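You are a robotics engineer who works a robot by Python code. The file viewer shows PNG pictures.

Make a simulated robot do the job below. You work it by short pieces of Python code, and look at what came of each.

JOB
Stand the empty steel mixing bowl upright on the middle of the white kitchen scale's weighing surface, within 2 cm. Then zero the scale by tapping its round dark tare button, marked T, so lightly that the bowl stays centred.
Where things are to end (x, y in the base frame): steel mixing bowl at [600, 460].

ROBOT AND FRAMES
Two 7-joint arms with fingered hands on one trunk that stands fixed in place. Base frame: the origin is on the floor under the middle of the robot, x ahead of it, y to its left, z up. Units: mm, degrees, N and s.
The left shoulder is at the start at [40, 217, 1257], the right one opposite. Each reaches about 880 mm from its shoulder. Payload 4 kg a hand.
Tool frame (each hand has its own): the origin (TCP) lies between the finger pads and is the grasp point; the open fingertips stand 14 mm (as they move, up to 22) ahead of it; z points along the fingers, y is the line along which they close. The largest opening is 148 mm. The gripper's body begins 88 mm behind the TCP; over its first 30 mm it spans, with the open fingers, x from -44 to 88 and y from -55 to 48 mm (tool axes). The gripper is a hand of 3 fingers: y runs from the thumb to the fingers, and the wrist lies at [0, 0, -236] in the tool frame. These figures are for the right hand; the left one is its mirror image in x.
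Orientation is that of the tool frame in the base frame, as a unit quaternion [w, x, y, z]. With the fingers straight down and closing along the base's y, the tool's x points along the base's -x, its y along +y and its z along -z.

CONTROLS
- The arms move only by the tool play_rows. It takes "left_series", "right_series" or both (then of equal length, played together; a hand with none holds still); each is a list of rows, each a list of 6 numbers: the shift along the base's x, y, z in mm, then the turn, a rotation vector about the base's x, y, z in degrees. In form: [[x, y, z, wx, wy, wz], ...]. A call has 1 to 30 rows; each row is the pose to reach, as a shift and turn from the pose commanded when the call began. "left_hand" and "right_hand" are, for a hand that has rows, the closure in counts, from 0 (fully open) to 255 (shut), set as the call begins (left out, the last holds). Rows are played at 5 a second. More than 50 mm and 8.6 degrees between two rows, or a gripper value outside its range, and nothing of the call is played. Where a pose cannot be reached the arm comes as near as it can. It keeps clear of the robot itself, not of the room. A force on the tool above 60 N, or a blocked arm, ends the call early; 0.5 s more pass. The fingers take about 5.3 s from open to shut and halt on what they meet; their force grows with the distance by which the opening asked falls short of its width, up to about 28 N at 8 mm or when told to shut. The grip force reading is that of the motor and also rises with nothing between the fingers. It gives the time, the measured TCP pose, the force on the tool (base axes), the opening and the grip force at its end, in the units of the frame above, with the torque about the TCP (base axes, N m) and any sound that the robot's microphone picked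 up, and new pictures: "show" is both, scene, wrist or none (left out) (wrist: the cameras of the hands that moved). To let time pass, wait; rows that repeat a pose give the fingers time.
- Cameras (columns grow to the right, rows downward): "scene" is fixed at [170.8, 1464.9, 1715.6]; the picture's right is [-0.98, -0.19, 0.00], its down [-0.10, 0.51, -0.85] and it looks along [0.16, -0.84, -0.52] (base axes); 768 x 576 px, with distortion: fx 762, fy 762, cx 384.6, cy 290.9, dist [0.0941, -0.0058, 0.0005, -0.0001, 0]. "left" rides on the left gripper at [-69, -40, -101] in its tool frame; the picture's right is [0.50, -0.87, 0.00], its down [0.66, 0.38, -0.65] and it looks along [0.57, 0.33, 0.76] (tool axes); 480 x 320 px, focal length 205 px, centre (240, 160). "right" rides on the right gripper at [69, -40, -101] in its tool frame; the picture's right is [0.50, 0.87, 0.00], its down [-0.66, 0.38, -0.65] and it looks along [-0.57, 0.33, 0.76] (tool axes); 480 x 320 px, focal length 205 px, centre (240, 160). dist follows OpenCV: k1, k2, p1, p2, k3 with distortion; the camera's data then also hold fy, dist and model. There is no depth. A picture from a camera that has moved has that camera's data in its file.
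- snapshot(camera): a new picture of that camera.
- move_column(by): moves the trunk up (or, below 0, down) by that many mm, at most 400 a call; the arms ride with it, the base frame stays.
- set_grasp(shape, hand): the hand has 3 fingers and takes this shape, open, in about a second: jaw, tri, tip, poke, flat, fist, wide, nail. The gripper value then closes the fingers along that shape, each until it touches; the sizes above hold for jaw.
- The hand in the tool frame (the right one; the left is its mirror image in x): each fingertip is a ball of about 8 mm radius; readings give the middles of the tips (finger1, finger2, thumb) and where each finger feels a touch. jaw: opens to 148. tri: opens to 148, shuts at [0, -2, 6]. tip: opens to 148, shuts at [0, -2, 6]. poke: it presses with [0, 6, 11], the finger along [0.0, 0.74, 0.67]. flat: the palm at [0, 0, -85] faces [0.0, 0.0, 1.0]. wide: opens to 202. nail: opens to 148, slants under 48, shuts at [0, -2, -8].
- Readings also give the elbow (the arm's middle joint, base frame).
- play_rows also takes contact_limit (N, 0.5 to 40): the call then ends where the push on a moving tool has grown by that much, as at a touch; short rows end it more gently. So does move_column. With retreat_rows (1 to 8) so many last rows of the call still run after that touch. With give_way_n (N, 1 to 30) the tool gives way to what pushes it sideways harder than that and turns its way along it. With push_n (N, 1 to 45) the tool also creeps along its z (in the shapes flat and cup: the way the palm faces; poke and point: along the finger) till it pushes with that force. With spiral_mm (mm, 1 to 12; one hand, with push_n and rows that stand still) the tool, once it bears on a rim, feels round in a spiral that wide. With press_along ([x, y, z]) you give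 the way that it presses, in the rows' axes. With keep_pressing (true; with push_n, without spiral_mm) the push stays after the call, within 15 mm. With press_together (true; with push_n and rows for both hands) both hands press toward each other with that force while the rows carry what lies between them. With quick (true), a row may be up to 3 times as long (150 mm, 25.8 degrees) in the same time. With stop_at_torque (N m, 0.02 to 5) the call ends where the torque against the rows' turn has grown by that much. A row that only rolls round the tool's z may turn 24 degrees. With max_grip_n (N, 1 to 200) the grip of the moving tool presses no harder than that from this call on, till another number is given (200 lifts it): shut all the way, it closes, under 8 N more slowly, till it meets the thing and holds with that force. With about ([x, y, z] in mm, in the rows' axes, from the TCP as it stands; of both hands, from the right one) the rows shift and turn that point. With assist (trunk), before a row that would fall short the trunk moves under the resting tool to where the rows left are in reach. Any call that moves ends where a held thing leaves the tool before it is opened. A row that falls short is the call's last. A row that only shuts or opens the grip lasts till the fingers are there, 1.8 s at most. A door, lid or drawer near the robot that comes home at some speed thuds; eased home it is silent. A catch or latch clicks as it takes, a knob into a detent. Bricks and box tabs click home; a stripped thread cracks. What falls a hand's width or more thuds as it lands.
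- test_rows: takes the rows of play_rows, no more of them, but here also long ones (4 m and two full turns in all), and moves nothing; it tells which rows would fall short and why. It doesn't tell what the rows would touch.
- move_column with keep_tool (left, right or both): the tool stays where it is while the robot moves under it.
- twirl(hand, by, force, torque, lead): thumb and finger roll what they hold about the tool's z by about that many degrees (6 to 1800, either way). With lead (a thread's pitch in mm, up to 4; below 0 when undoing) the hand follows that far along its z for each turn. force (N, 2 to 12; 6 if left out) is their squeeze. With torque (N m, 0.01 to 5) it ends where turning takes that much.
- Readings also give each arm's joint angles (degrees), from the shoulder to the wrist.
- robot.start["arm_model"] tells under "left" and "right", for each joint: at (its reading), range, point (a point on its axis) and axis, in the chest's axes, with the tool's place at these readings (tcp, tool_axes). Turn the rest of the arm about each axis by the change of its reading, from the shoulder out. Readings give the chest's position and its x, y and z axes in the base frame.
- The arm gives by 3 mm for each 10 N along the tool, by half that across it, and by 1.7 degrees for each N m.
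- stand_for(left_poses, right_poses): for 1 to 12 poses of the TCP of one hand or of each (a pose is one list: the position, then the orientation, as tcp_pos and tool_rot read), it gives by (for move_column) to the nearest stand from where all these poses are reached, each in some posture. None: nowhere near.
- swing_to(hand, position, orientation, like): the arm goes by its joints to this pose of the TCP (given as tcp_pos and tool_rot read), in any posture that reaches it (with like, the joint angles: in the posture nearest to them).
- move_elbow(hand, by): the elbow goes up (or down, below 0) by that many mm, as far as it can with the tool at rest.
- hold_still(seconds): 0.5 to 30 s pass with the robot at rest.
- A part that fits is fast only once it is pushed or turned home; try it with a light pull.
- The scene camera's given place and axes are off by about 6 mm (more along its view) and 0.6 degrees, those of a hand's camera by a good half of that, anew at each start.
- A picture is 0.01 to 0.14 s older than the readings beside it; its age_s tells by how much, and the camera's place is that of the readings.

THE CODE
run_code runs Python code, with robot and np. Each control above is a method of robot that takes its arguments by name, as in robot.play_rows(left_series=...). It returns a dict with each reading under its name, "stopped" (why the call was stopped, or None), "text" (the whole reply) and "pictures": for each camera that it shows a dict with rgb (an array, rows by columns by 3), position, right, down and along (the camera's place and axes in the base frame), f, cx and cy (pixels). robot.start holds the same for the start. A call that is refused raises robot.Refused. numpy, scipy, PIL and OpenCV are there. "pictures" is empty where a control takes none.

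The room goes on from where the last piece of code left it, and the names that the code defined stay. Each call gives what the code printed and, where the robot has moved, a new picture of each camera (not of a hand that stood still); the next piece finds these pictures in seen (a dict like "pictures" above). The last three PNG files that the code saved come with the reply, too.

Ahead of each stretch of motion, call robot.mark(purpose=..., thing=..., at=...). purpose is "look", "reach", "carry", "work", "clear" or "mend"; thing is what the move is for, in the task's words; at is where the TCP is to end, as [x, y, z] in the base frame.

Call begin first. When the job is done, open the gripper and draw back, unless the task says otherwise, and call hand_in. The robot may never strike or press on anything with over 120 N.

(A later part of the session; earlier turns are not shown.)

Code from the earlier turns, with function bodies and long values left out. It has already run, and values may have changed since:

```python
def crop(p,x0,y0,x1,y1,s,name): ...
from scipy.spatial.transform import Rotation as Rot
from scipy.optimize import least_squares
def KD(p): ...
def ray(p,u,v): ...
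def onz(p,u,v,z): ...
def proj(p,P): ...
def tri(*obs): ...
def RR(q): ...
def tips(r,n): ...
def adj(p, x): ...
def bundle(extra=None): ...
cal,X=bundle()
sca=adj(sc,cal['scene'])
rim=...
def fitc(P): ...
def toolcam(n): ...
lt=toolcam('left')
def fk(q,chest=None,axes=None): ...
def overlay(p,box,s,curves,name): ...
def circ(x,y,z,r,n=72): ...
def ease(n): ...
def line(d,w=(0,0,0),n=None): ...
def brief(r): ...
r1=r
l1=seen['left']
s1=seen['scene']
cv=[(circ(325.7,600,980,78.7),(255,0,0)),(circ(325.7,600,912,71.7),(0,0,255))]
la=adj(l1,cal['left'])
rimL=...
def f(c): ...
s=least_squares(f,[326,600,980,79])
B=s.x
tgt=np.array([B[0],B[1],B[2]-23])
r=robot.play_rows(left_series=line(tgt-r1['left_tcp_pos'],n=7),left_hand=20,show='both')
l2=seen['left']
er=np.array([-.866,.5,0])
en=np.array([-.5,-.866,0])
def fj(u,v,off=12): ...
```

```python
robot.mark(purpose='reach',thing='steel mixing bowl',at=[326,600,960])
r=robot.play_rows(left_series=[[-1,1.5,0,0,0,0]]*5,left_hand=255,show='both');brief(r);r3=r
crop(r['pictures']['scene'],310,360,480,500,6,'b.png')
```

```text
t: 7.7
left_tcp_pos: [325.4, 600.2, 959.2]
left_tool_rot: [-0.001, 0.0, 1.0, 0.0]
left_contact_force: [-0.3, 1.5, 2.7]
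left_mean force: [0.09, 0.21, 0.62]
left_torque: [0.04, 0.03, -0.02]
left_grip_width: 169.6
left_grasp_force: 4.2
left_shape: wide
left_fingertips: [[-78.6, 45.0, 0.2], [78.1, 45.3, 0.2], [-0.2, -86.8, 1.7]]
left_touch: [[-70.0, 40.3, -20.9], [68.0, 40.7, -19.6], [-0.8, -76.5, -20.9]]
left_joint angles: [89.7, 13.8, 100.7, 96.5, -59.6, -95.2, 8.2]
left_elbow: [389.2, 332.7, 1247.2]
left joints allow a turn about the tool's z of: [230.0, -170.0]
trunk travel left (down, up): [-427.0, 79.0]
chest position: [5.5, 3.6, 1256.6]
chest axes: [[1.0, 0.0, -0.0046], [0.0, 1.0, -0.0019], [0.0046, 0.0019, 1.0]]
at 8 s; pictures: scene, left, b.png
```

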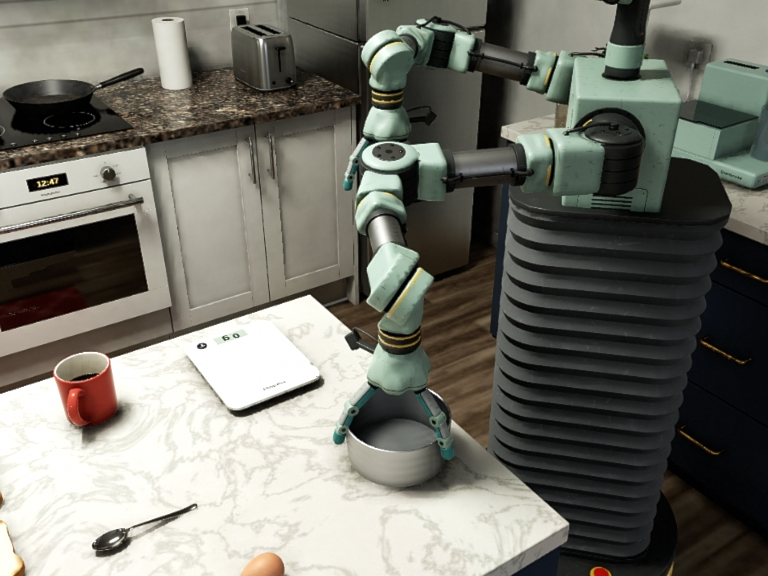

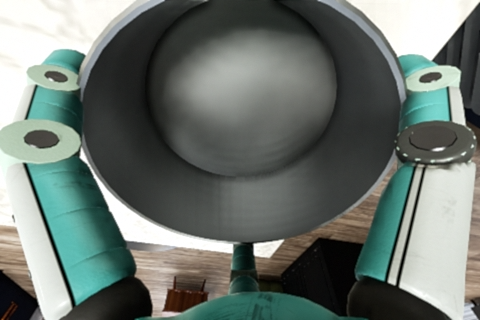

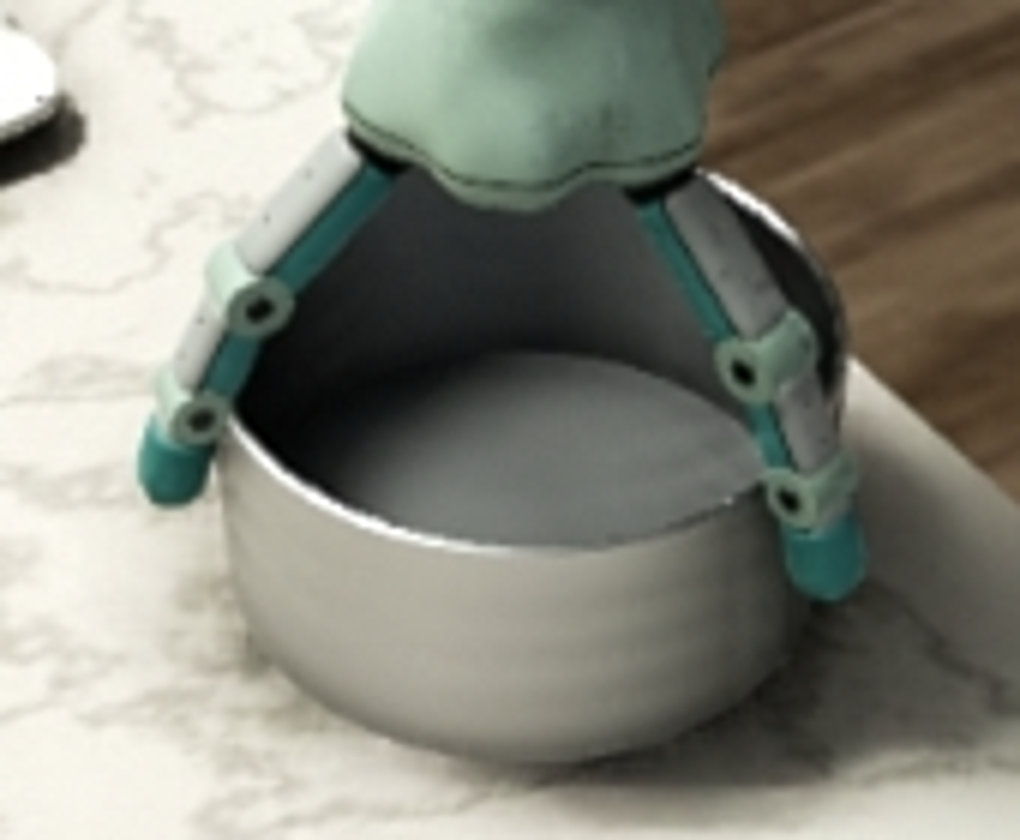

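```python
r=robot.hold_still(seconds=0.8);brief(r);r3=r
```

```text
t: 8.5
left_tcp_pos: [325.4, 600.0, 959.2]
left_tool_rot: [-0.002, 0.0, 1.0, 0.0]
left_contact_force: [0.2, 1.5, 2.6]
left_mean force: [0.15, 1.38, 2.34]
left_torque: [0.05, -0.01, 0.01]
left_grip_width: 168.3
left_grasp_force: 5.2
left_shape: wide
left_fingertips: [[-78.6, 45.0, 0.2], [77.5, 44.9, 1.0], [-0.3, -86.7, 1.4]]
left_touch: [[-69.8, 40.4, -21.0], [67.7, 39.7, -20.3], [-1.1, -77.0, -21.3]]
left_joint angles: [89.7, 13.7, 100.7, 96.5, -59.6, -95.1, 8.2]
left_elbow: [389.2, 332.7, 1247.2]
trunk travel left (down, up): [-427.0, 79.0]
chest position: [5.4, 3.6, 1256.6]
chest axes: [[1.0, 0.0, -0.0046], [0.0, 1.0, -0.0019], [0.0046, 0.0019, 1.0]]
at 8 s; pictures: scene
```

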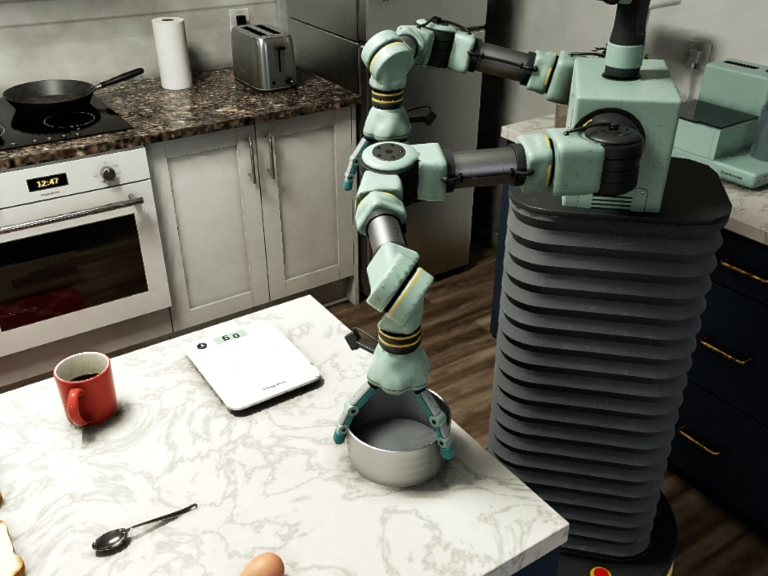

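```python
robot.mark(purpose='carry',thing='steel mixing bowl',at=[600,460,979])
r=robot.play_rows(left_series=line([0,0,14],n=5),show='both');brief(r);r4=r
crop(r['pictures']['scene'],310,360,480,500,6,'b.png')
```

```text
t: 10.1
left_tcp_pos: [325.3, 600.8, 972.8]
left_tool_rot: [-0.002, 0.001, 1.0, -0.001]
left_contact_force: [0.0, -0.3, -1.7]
left_torque: [-0.02, -0.03, 0.05]
left_grip_width: 160.2
left_grasp_force: 11.8
left_shape: wide
left_fingertips: [[-74.9, 43.6, 1.5], [74.5, 43.2, 3.1], [0.0, -85.9, 4.8]]
left_touch: [[-68.9, 40.1, -14.1], [67.5, 40.2, -13.0], [-0.6, -78.3, -11.8]]
left_joint angles: [91.1, 13.7, 99.5, 96.9, -60.7, -96.1, 8.5]
left_elbow: [388.0, 334.1, 1261.4]
left joints allow a turn about the tool's z of: [230.0, -170.0]
trunk travel left (down, up): [-427.0, 79.0]
chest position: [5.8, 3.8, 1256.5]
chest axes: [[1.0, 0.0, -0.0048], [0.0, 1.0, -0.0021], [0.0048, 0.0021, 1.0]]
at 10 s; pictures: scene, left, b.png
```

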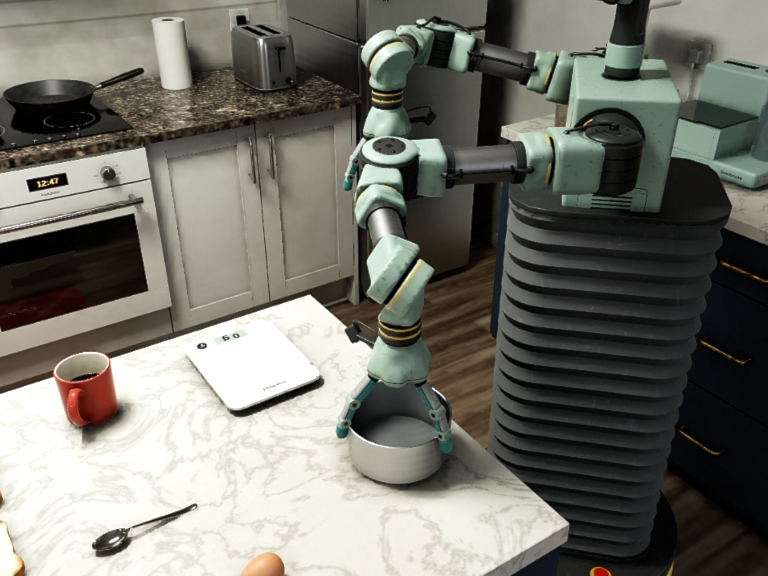

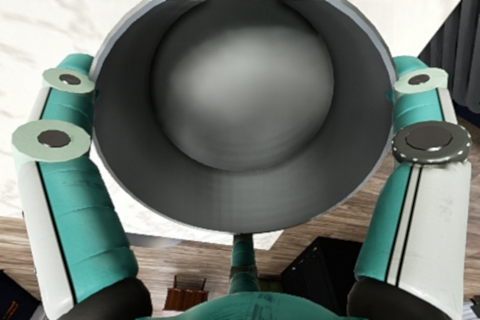

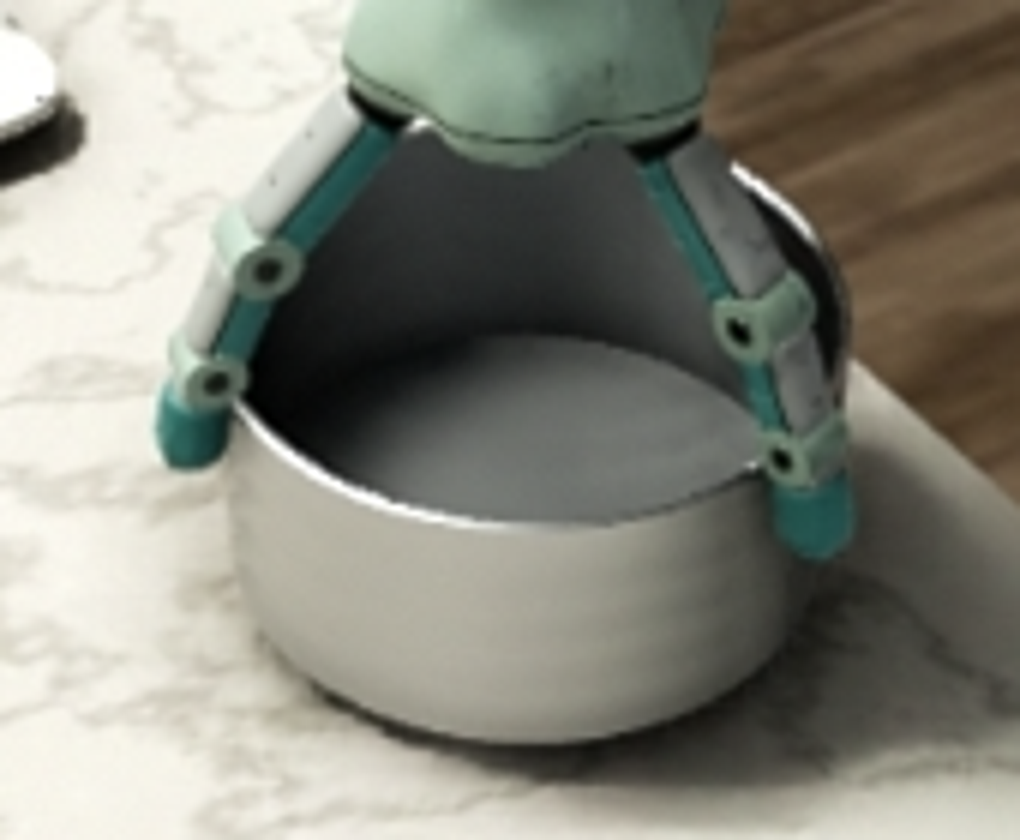

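```python
import time
pa=r4['pictures']['left'];pb=seen['left']
time.sleep(1.0)
rr=robot.snapshot(camera='left');pc=rr['pictures']['left'];print(rr['text'])
def edge(p):
    g=p['rgb'].astype(float).mean(2);return g[215:240,205:215].mean(1).round()
for p in(pa,pb,pc):print(edge(p))
P=np.array(r4['left_tcp_pos'])
overlay(adj(pc,cal['left']),(0,0,480,320),2,[(circ(P[0],P[1],P[2]+13,79.5),(255,0,0)),(circ(P[0],P[1],P[2]+13-68,71.7),(0,0,255))],'a.png')
def arc(d,h,n):
    # rise first, travel, end above the goal
    d=np.array(d,float);t=np.arange(1,n+1)/n
    sm=lambda x:(lambda y:y*y*(3-2*y))(np.clip(x,0,1))
    s=sm((t-.1)/.85);z=h*sm(t/.35)+(d[2]-h)*sm((t-.65)/.35)
    return [[float(d[0]*a),float(d[1]*a),float(b),0,0,0] for a,b in zip(s,z)]
rows=arc(np.array([600,460,1000])-P,48,18)
print(np.array(rows)[:,:3]+P);print(robot.test_rows(left_series=rows)['text'])
```

```text
taken
[ 84.  84.  83.  82.  83.  84.  84.  83.  83.  82.  81.  81.  78.  81.
 124. 191. 226. 243. 252. 252. 250. 250. 251. 253. 255.]
[ 81.  82.  81.  81.  81.  82.  82.  81.  81.  80.  79.  78.  76.  79.
 121. 187. 221. 238. 248. 247. 244. 245. 247. 250. 251.]
[ 82.  81.  81.  81.  81.  82.  82.  82.  81.  80.  79.  78.  76.  80.
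 122. 188. 222. 239. 249. 248. 245. 246. 248. 251. 253.]
[[ 325.3   600.8   976.04]
 [ 325.44  600.73  984.24]
 [ 330.1   598.34  995.09]
 [ 340.71  592.9  1006.28]
 [ 356.32  584.9  1015.51]
 [ 376.04  574.79 1020.48]
 [ 398.92  563.06 1020.8 ]
 [ 424.07  550.18 1020.8 ]
 [ 450.54  536.6  1020.8 ]
 [ 477.44  522.82 1020.8 ]
 [ 503.82  509.3  1020.8 ]
 [ 528.78  496.5  1020.66]
 [ 551.39  484.91 1018.51]
 [ 570.74  475.   1014.51]
 [ 585.9   467.23 1009.66]
 [ 595.94  462.08 1004.96]
 [ 599.96  460.02 1001.41]
 [ 600.    460.   1000.  ]]
every row is in reach
left fingertips at the last pose, as now bent (base frame): [[675.0, 504.0, 997.0], [525.0, 503.0, 996.0], [600.0, 375.0, 995.0]]
at 10 s; pictures: scene, a.png
```

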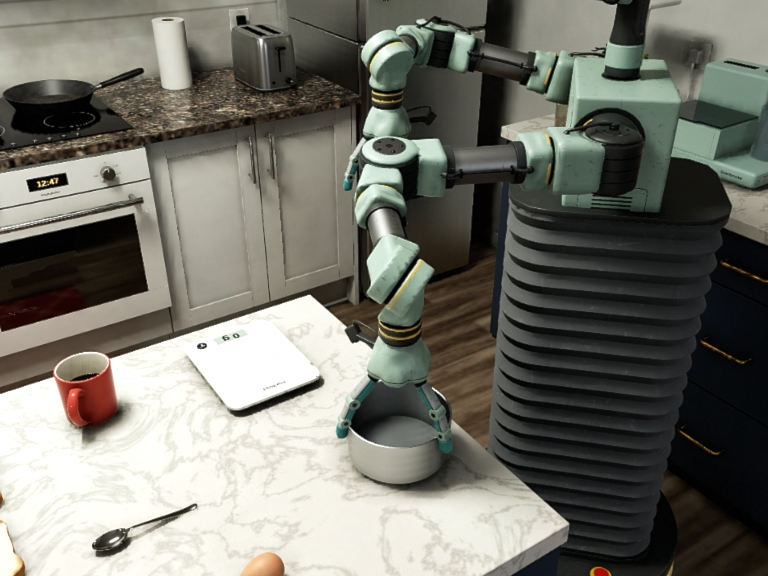

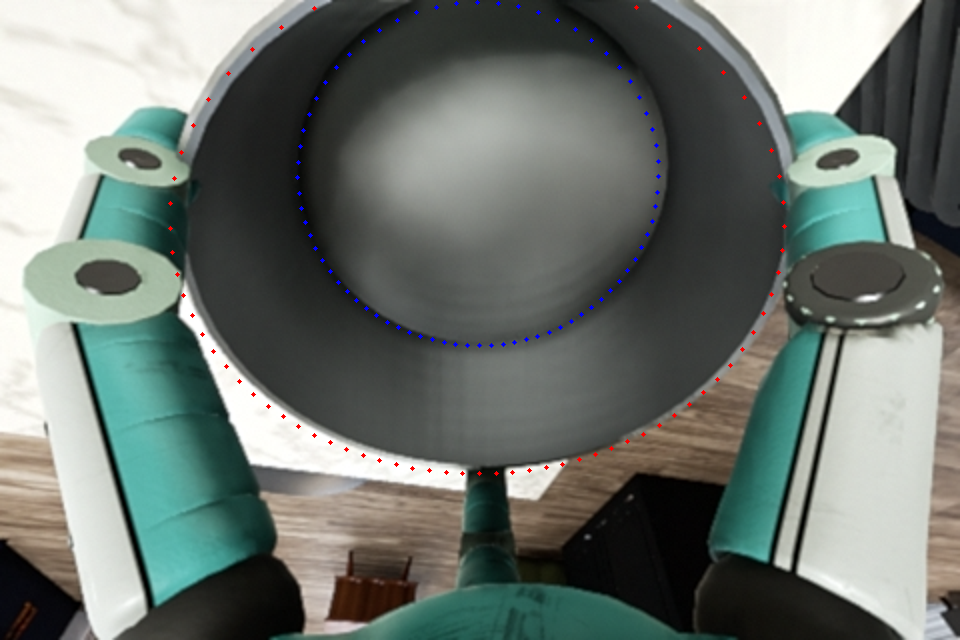

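```python
robot.mark(purpose='carry',thing='steel mixing bowl',at=[600,460,986])
r=robot.play_rows(left_series=rows,show='both');brief(r);r5=r
P=np.array(r5['left_tcp_pos'])
overlay(adj(r['pictures']['scene'],cal['scene']),(170,270,340,430),6,[(circ(P[0],P[1],P[2]+13,79.5),(255,0,0)),(circ(600,460,928,75),(0,0,255))],'a.png')
```

```text
t: 15.0
left_tcp_pos: [600.0, 460.7, 1000.0]
left_tool_rot: [0.001, 0.0, 1.0, 0.0]
left_contact_force: [-0.7, 0.0, -1.1]
left_torque: [0.0, 0.0, -0.01]
left_grip_width: 140.2
left_grasp_force: 27.9
left_shape: wide
left_fingertips: [[-74.0, 40.5, 1.5], [72.6, 41.2, 2.5], [-0.2, -83.6, 3.7]]
left_touch: [[-69.2, 39.1, -12.8], [66.9, 39.1, -11.6], [-0.2, -78.6, -13.1]]
left_joint angles: [94.0, 1.6, 103.9, 52.7, -71.8, -97.4, 66.6]
left_elbow: [407.1, 255.0, 1275.7]
left joints allow a turn about the tool's z of: [250.0, -100.0]
trunk travel left (down, up): [-427.0, 79.0]
chest position: [6.2, 1.8, 1257.8]
chest axes: [[1.0, 0.0, -0.0056], [0.0, 1.0, -0.0015], [0.0056, 0.0015, 1.0]]
at 15 s; pictures: scene, left, a.png
```

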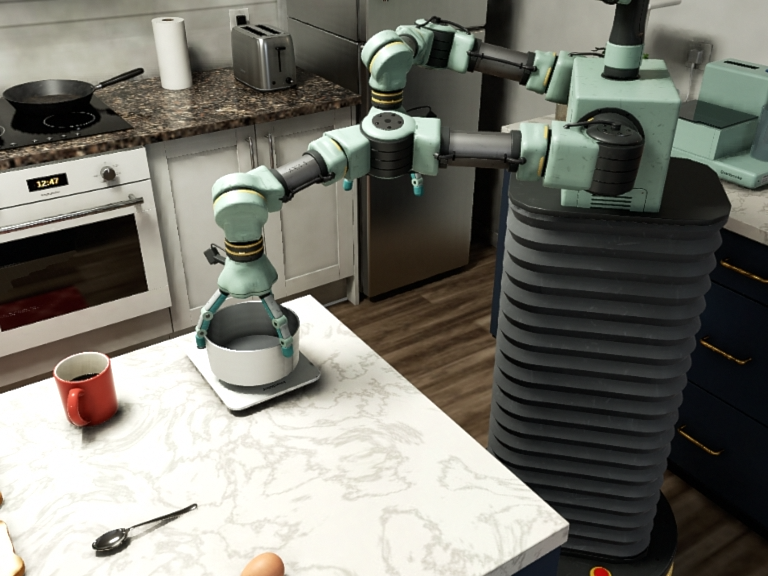

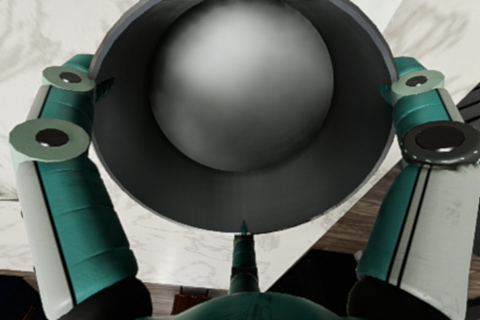

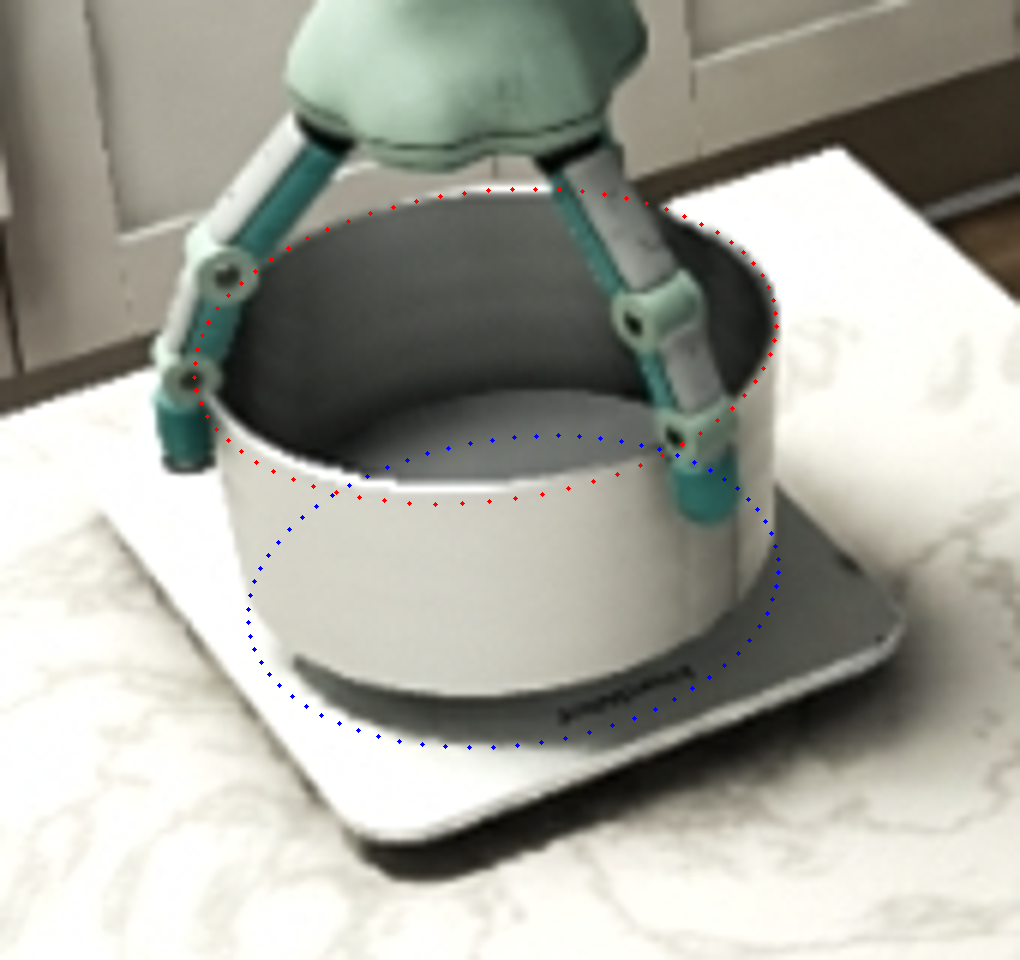

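```python
rows=[[0,min(1.5,.5*i),-z,0,0,0] for i,z in enumerate([3,6,9,11,13,15,17,19,21,23,25],1)]
r=robot.play_rows(left_series=rows,contact_limit=2.5,show='both');brief(r);r6=r
P=np.array(r['left_tcp_pos'])
overlay(adj(r['pictures']['scene'],cal['scene']),(170,270,340,430),6,[(circ(600,460,P[2]+13,79.5),(255,0,0)),(circ(600,460,P[2]-58,73),(0,0,255))],'a.png')
```

```text
t: 17.1
left_tcp_pos: [600.7, 461.6, 985.0]
left_tool_rot: [-0.001, 0.0, 1.0, -0.002]
left_contact_force: [-0.6, 0.2, -2.1]
left_torque: [-0.03, 0.01, -0.03]
left_grip_width: 140.2
left_grasp_force: 28.0
left_shape: wide
left_fingertips: [[-74.0, 40.5, 1.5], [71.9, 39.7, 2.6], [-0.2, -83.6, 3.7]]
left_touch: [[-68.8, 38.6, -11.6], [67.2, 39.1, -12.1], [0.1, -78.4, -11.7]]
left_joint angles: [92.5, 2.1, 104.0, 52.0, -71.1, -96.5, 66.3]
left_elbow: [405.2, 258.8, 1268.2]
left joints allow a turn about the tool's z of: [250.0, -100.0]
trunk travel left (down, up): [-427.0, 78.0]
chest position: [6.3, 1.7, 1257.8]
chest axes: [[1.0, 0.0, -0.0056], [0.0, 1.0, -0.0015], [0.0056, 0.0015, 1.0]]
stopped in row 8 (left hand): the force on the tool changed by as much as was asked; the commanded pose now lies on the row's line, as far along as the tool got
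at 17 s; pictures: scene, left, a.png
```

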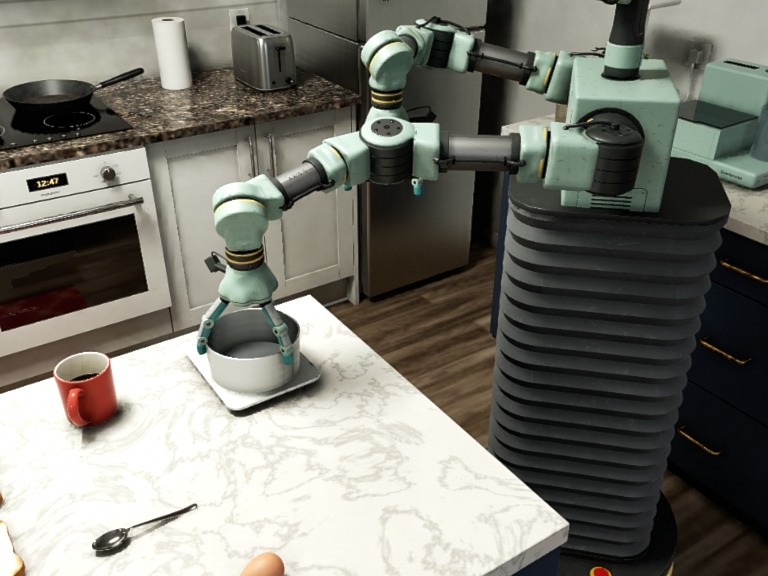

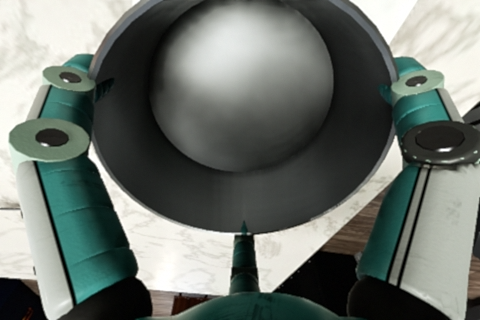

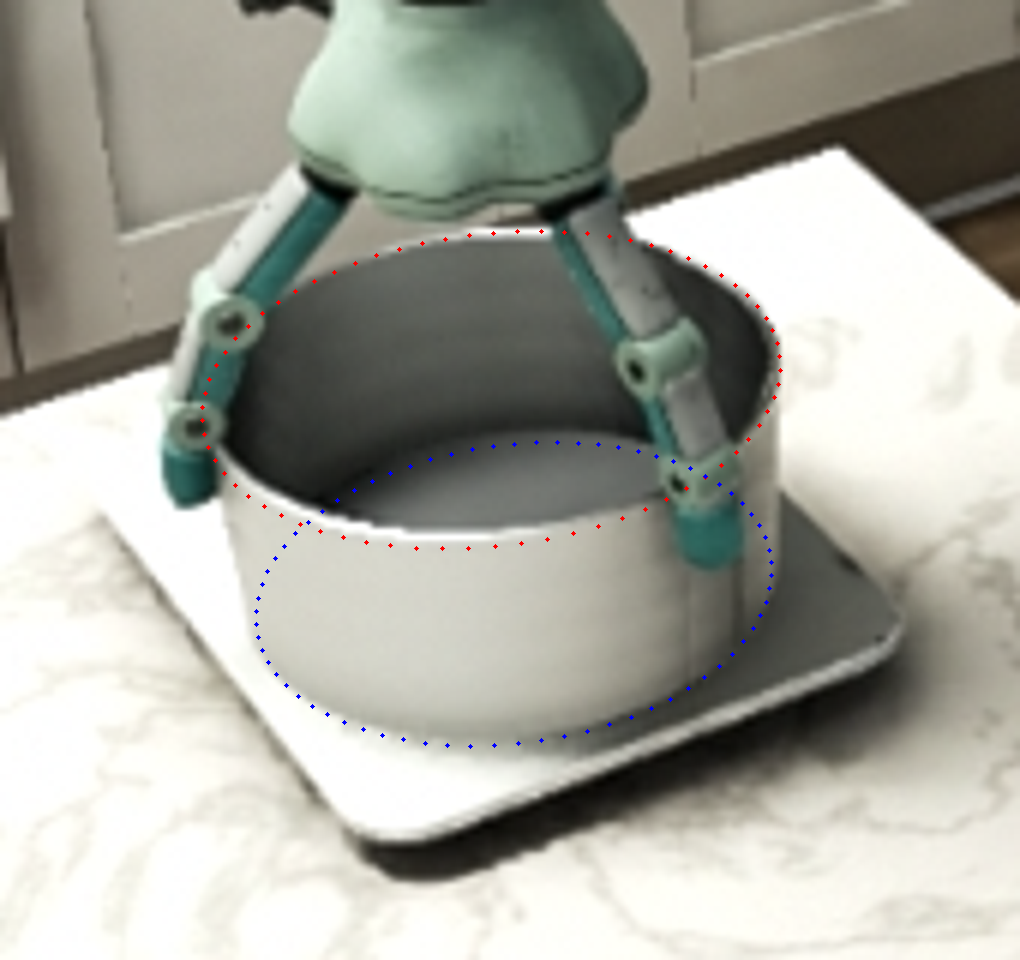

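```python
robot.mark(purpose='clear',thing='steel mixing bowl',at=[601,462,984])
r=robot.play_rows(left_series=[[0,0,-.7,0,0,0]]*6,left_hand=15,show='both');brief(r);r7=r
overlay(adj(r['pictures']['scene'],cal['scene']),(170,270,340,430),6,[(circ(600,460,997,79.5),(255,0,0)),(circ(600,460,926,73),(0,0,255))],'a.png')
overlay(adj(r['pictures']['left'],cal['left']),(0,0,480,320),2,[(circ(600,460,997,79.5),(255,0,0))],'b.png')
rr=robot.snapshot(camera='right');crop(rr['pictures']['right'],270,160,390,280,8,'c.png')
```

```text
t: 19.4
left_tcp_pos: [601.1, 462.0, 984.3]
left_tool_rot: [0.001, 0.0, 1.0, -0.001]
left_contact_force: [-0.3, 0.0, -0.2]
left_mean force: [0.1, -0.18, -0.05]
left_torque: [-0.04, 0.03, -0.01]
left_grip_width: 187.2
left_grasp_force: 0.0
left_shape: wide
left_fingertips: [[-88.1, 51.4, -7.2], [88.5, 50.5, -7.2], [-0.1, -102.4, -8.8]]
left_joint angles: [92.4, 2.1, 103.9, 51.9, -71.1, -96.3, 66.3]
left_elbow: [404.2, 261.3, 1264.6]
left joints allow a turn about the tool's z of: [250.0, -100.0]
trunk travel left (down, up): [-427.0, 78.0]
chest position: [5.9, 1.6, 1257.9]
chest axes: [[1.0, 0.0, -0.0053], [0.0, 1.0, -0.0013], [0.0053, 0.0013, 1.0]]
at 19 s; pictures: scene, left, a.png, b.png, c.png
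```

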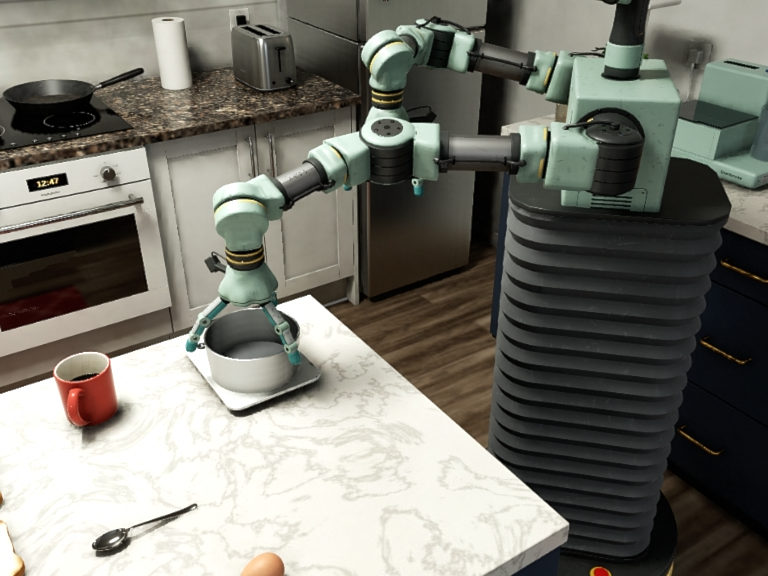

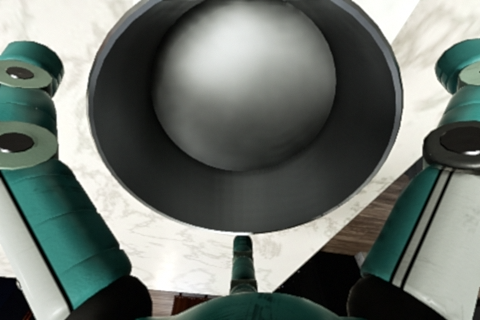

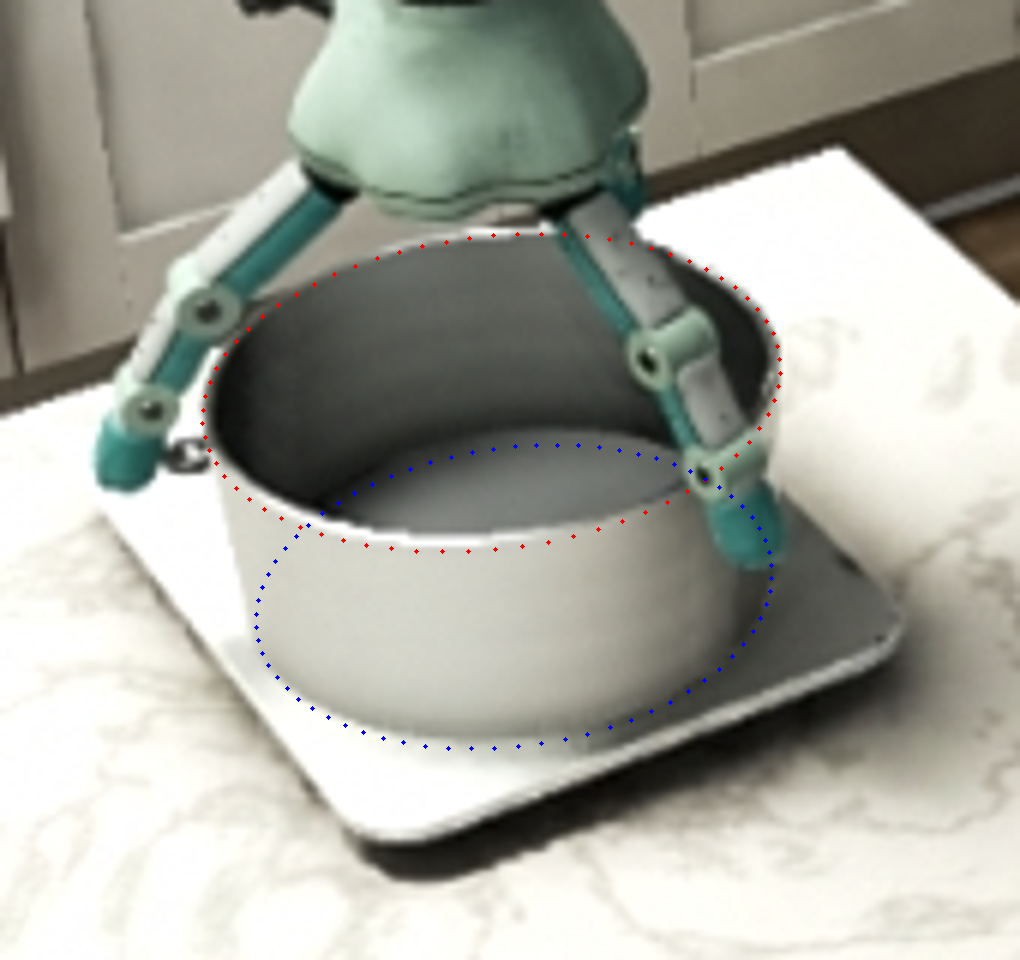

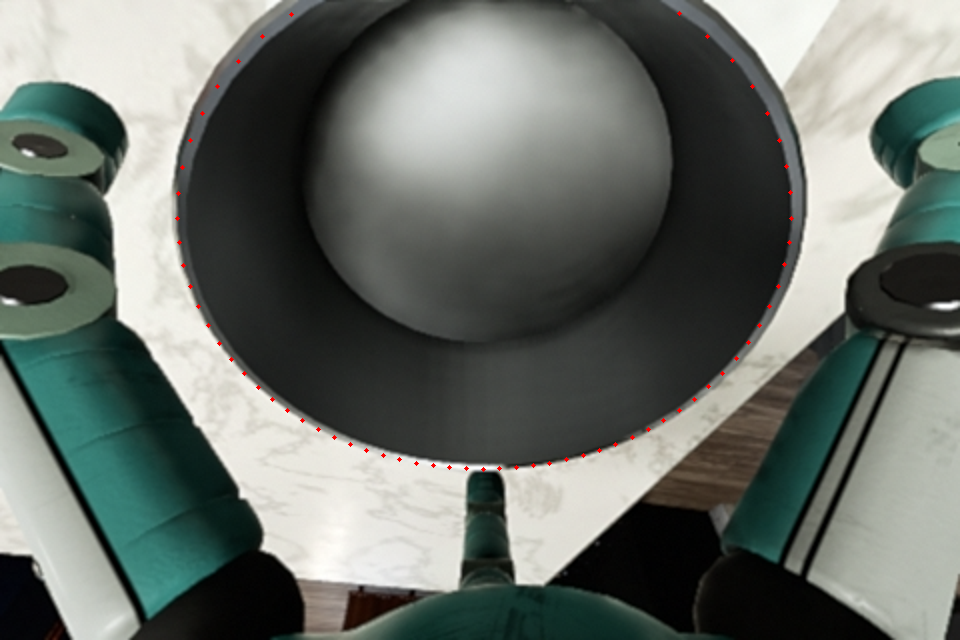

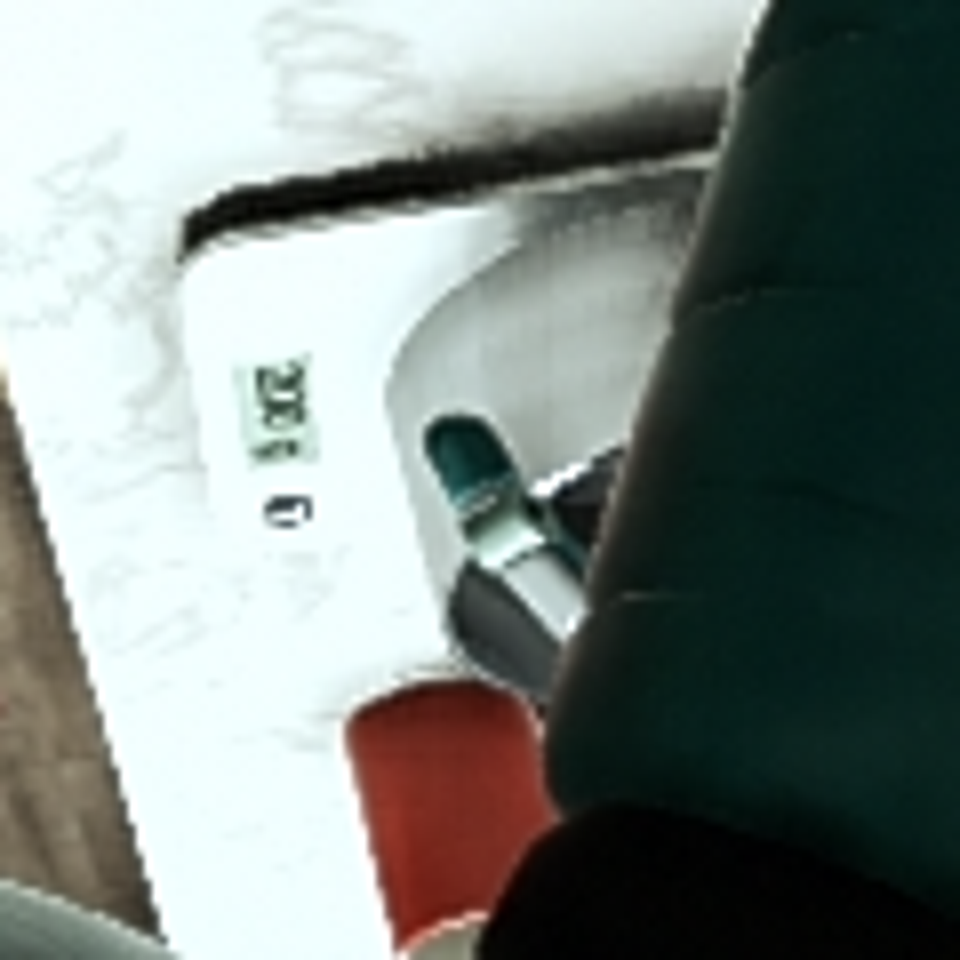

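```python
Tb=np.array([716.4,417.9,928.]);BC=np.array([601,459.]);RIMZ=998
R0=Rot.from_quat([0,1,0,0])
def ori(yaw,tilt,az):
    a=np.radians(az);ax=np.array([-np.sin(a),np.cos(a),0])
    return Rot.from_rotvec(ax*np.radians(tilt))*Rot.from_euler('z',yaw,degrees=True)*R0
def handpts(chain=((35,-92),(67,-48),(60,-18),(40,-10))):
    P=[]
    for e in(np.array([.866,.5]),np.array([-.866,.5])):
        for a,b in zip(chain[:-1],chain[1:]):
            for t in np.linspace(0,1,6):
                q=np.array(a)*(1-t)+np.array(b)*t;P.append([*(e*q[0]),q[1],11])
    th=((35,-92),(33,-38),(18,-10),(0,6))
    for a,b in zip(th[:-1],th[1:]):
        for t in np.linspace(0,1,6):
            q=np.array(a)*(1-t)+np.array(b)*t;P.append([0,-q[0],q[1],10])
    for a in np.linspace(0,6.28,24):
        for z in(-85,-110,-136):P.append([50*np.cos(a),50*np.sin(a),z,0])
    P.append([-72,-42,-108,25])
    return np.array(P)
HP=handpts()
def clear(tcp,R,HP):
    W=R.apply(HP[:,:3])+tcp
    dr=np.maximum(np.linalg.norm(W[:,:2]-BC,axis=1)-80,0);dz=np.maximum(W[:,2]-RIMZ,0)
    return (np.hypot(dr,dz)-HP[:,3]).min()
def ik(tcp,R,r):
    q0=np.array(r['left_joint angles'])
    def f(q):
        p,M,_=fk(q,r['chest position'],r['chest axes'])
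        return np.r_[p-tcp,np.degrees((Rot.from_matrix(M)*R.inv()).as_rotvec())*3,(q-q0)*.02]
    s=least_squares(f,q0);return s.x,np.abs(s.fun[:6]).max()
sh=np.array([41,215,1259.])
for yaw in(0,20,40,60,70):
  for tilt,az in((24,200),(26,215),(28,225),(32,235)):
    R=ori(yaw,tilt,az);tcp=Tb+[0,0,8]-R.apply([0,0,6])
    q,e=ik(tcp,R,r7)
    print(yaw,tilt,az,'clr %.0f'%clear(tcp,R,HP),'reach %.0f'%np.linalg.norm(tcp+R.apply([0,0,-236])-sh),'finger from vert %.0f'%np.degrees(np.arccos(-R.apply([0,.74,.67])[2])),q.round(),round(e,1))
```

```text
0 24 200 clr -11 reach 615 finger from vert 59 [ 83.  -4.  99.  47. -62. -67.  61.] 0.0
0 26 215 clr -11 reach 615 finger from vert 65 [ 81.  -7.  94.  47. -67. -64.  65.] 0.0
0 28 225 clr -11 reach 617 finger from vert 70 [ 80.  -8.  91.  45. -71. -63.  71.] 0.0
0 32 235 clr -11 reach 621 finger from vert 76 [ 78. -10.  86.  43. -77. -62.  78.] 0.0
20 24 200 clr -11 reach 615 finger from vert 52 [ 84.  -4. 101.  47. -64. -66.  80.] 0.0
20 26 215 clr -11 reach 615 finger from vert 59 [ 82.  -7.  96.  47. -69. -63.  85.] 0.0
20 28 225 clr -11 reach 617 finger from vert 64 [ 80.  -8.  92.  45. -73. -62.  91.] 0.0
20 32 235 clr -11 reach 621 finger from vert 70 [ 78. -10.  87.  43. -78. -62.  98.] 0.0
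40 24 200 clr -11 reach 615 finger from vert 44 [ 85.  -4. 103.  47. -66. -65. 100.] 0.0
40 26 215 clr -11 reach 615 finger from vert 51 [ 83.  -7.  98.  47. -70. -62. 105.] 0.0
40 28 225 clr -11 reach 617 finger from vert 56 [ 81.  -8.  93.  45. -74. -62. 110.] 0.0
40 32 235 clr -11 reach 621 finger from vert 62 [ 78. -10.  88.  43. -79. -61. 118.] 0.0
60 24 200 clr -3 reach 615 finger from vert 36 [ 85.  -4. 104.  47. -68. -64. 120.] 0.0
60 26 215 clr 2 reach 615 finger from vert 42 [ 83.  -7.  99.  47. -72. -61. 124.] 0.0
60 28 225 clr 3 reach 617 finger from vert 47 [ 81.  -8.  94.  45. -75. -61. 130.] 0.0
60 32 235 clr 5 reach 621 finger from vert 53 [ 78. -10.  88.  43. -80. -61. 138.] 0.0
70 24 200 clr -10 reach 615 finger from vert 33 [ 85.  -3. 105.  47. -69. -63. 129.] 0.0
70 26 215 clr -8 reach 615 finger from vert 38 [ 83.  -7.  99.  47. -72. -61. 134.] 0.0
70 28 225 clr -6 reach 617 finger from vert 42 [ 81.  -8.  95.  45. -76. -61. 140.] 0.0
70 32 235 clr -5 reach 621 finger from vert 48 [ 79. -10.  89.  43. -80. -61. 148.] 0.0
at 19 s; pictures: none, as the robot has not moved
```

```python
Pc=np.array(r7['left_tcp_pos']);Rc=RR(r7['left_tool_rot'])
def row(p,R,Pc,Rc): return [*map(float,np.array(p)-Pc),*map(float,np.degrees((R*Rc.inv()).as_rotvec()))]
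for tilt,az in((16,200),(18,205),(20,210),(22,215),(24,225),(28,235),(32,240)):
    R=ori(57,tilt,az);tcp=Tb+[0,0,4]-R.apply([0,0,6])
    t=robot.test_rows(left_series=[[0,0,45,0,0,0],row([tcp[0],tcp[1],1050],R,Pc,Rc),row(tcp,R,Pc,Rc)])['text']
    print(tilt,az,'clr %.0f'%clear(tcp,R,HP),'reach %.0f'%np.linalg.norm(tcp+R.apply([0,0,-236])-sh),ik(tcp,R,r7)[0].round(),t.split('\n')[0])
```

```text
16 200 clr -3 reach 646 [ 83.   9. 101.  17. -74. -76. 142.] every row is in reach
18 205 clr -2 reach 639 [ 83.   3. 101.  28. -74. -72. 134.] every row is in reach
20 210 clr -1 reach 633 [ 83.   0. 100.  34. -74. -69. 131.] every row is in reach
22 215 clr -0 reach 628 [ 83.  -2.  99.  38. -74. -67. 129.] every row is in reach
24 225 clr 2 reach 629 [ 82.  -4.  95.  37. -76. -66. 133.] every row is in reach
28 235 clr 2 reach 630 [ 80.  -6.  90.  36. -80. -65. 139.] every row is in reach
32 240 clr 3 reach 630 [ 78.  -7.  86.  37. -82. -64. 142.] every row is in reach
at 19 s; pictures: scene
```

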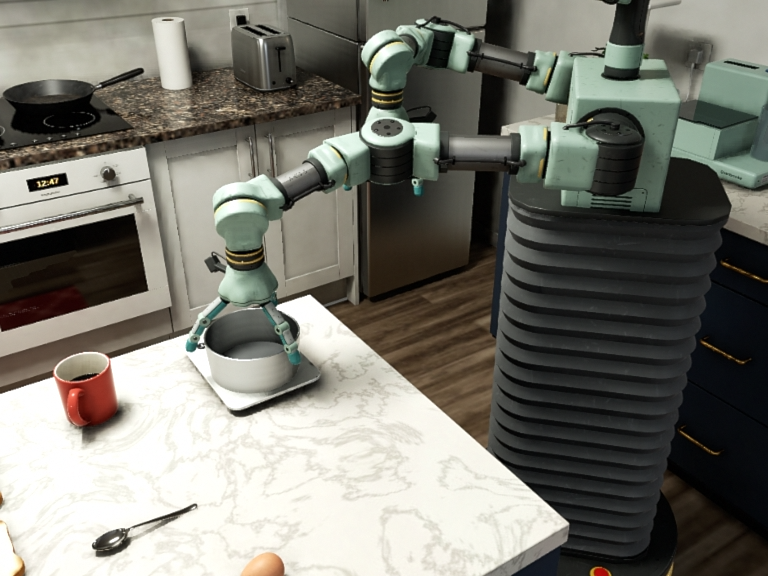

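```python
robot.mark(purpose='clear',thing='steel mixing bowl',at=[612,458,1040])
rows=[[11*s**3,-4*s**3,56*s,0,0,0] for s in map(float,ease(5))]
r=robot.play_rows(left_series=rows);print(r['stopped'])
robot.mark(purpose='reach',thing='tare button',at=[714,416,960])
r=robot.set_grasp(shape='poke',hand='left');brief(r);r8=r
crop(robot.snapshot(camera='scene')['pictures']['scene'],170,220,340,400,6,'a.png')
```

```text
None
t: 22.5
left_tcp_pos: [611.7, 456.4, 1041.3]
left_tool_rot: [0.001, 0.0, 1.0, -0.001]
left_contact_force: [-0.1, 0.3, 0.2]
left_torque: [-0.01, 0.01, -0.02]
left_grip_width: 0.1
left_grasp_force: 0.0
left_shape: poke
left_fingertips: [[-15.6, 8.4, -31.0], [14.9, 8.5, -26.8], [-0.5, 2.0, 6.9]]
left_joint angles: [97.5, 3.1, 103.4, 47.4, -72.7, -102.3, 72.8]
left_elbow: [402.9, 263.5, 1297.4]
trunk travel left (down, up): [-427.0, 78.0]
chest position: [5.9, 1.6, 1257.9]
chest axes: [[1.0, 0.0, -0.0054], [0.0, 1.0, -0.0013], [0.0054, 0.0013, 1.0]]
at 22 s; pictures: scene, left, a.png
```

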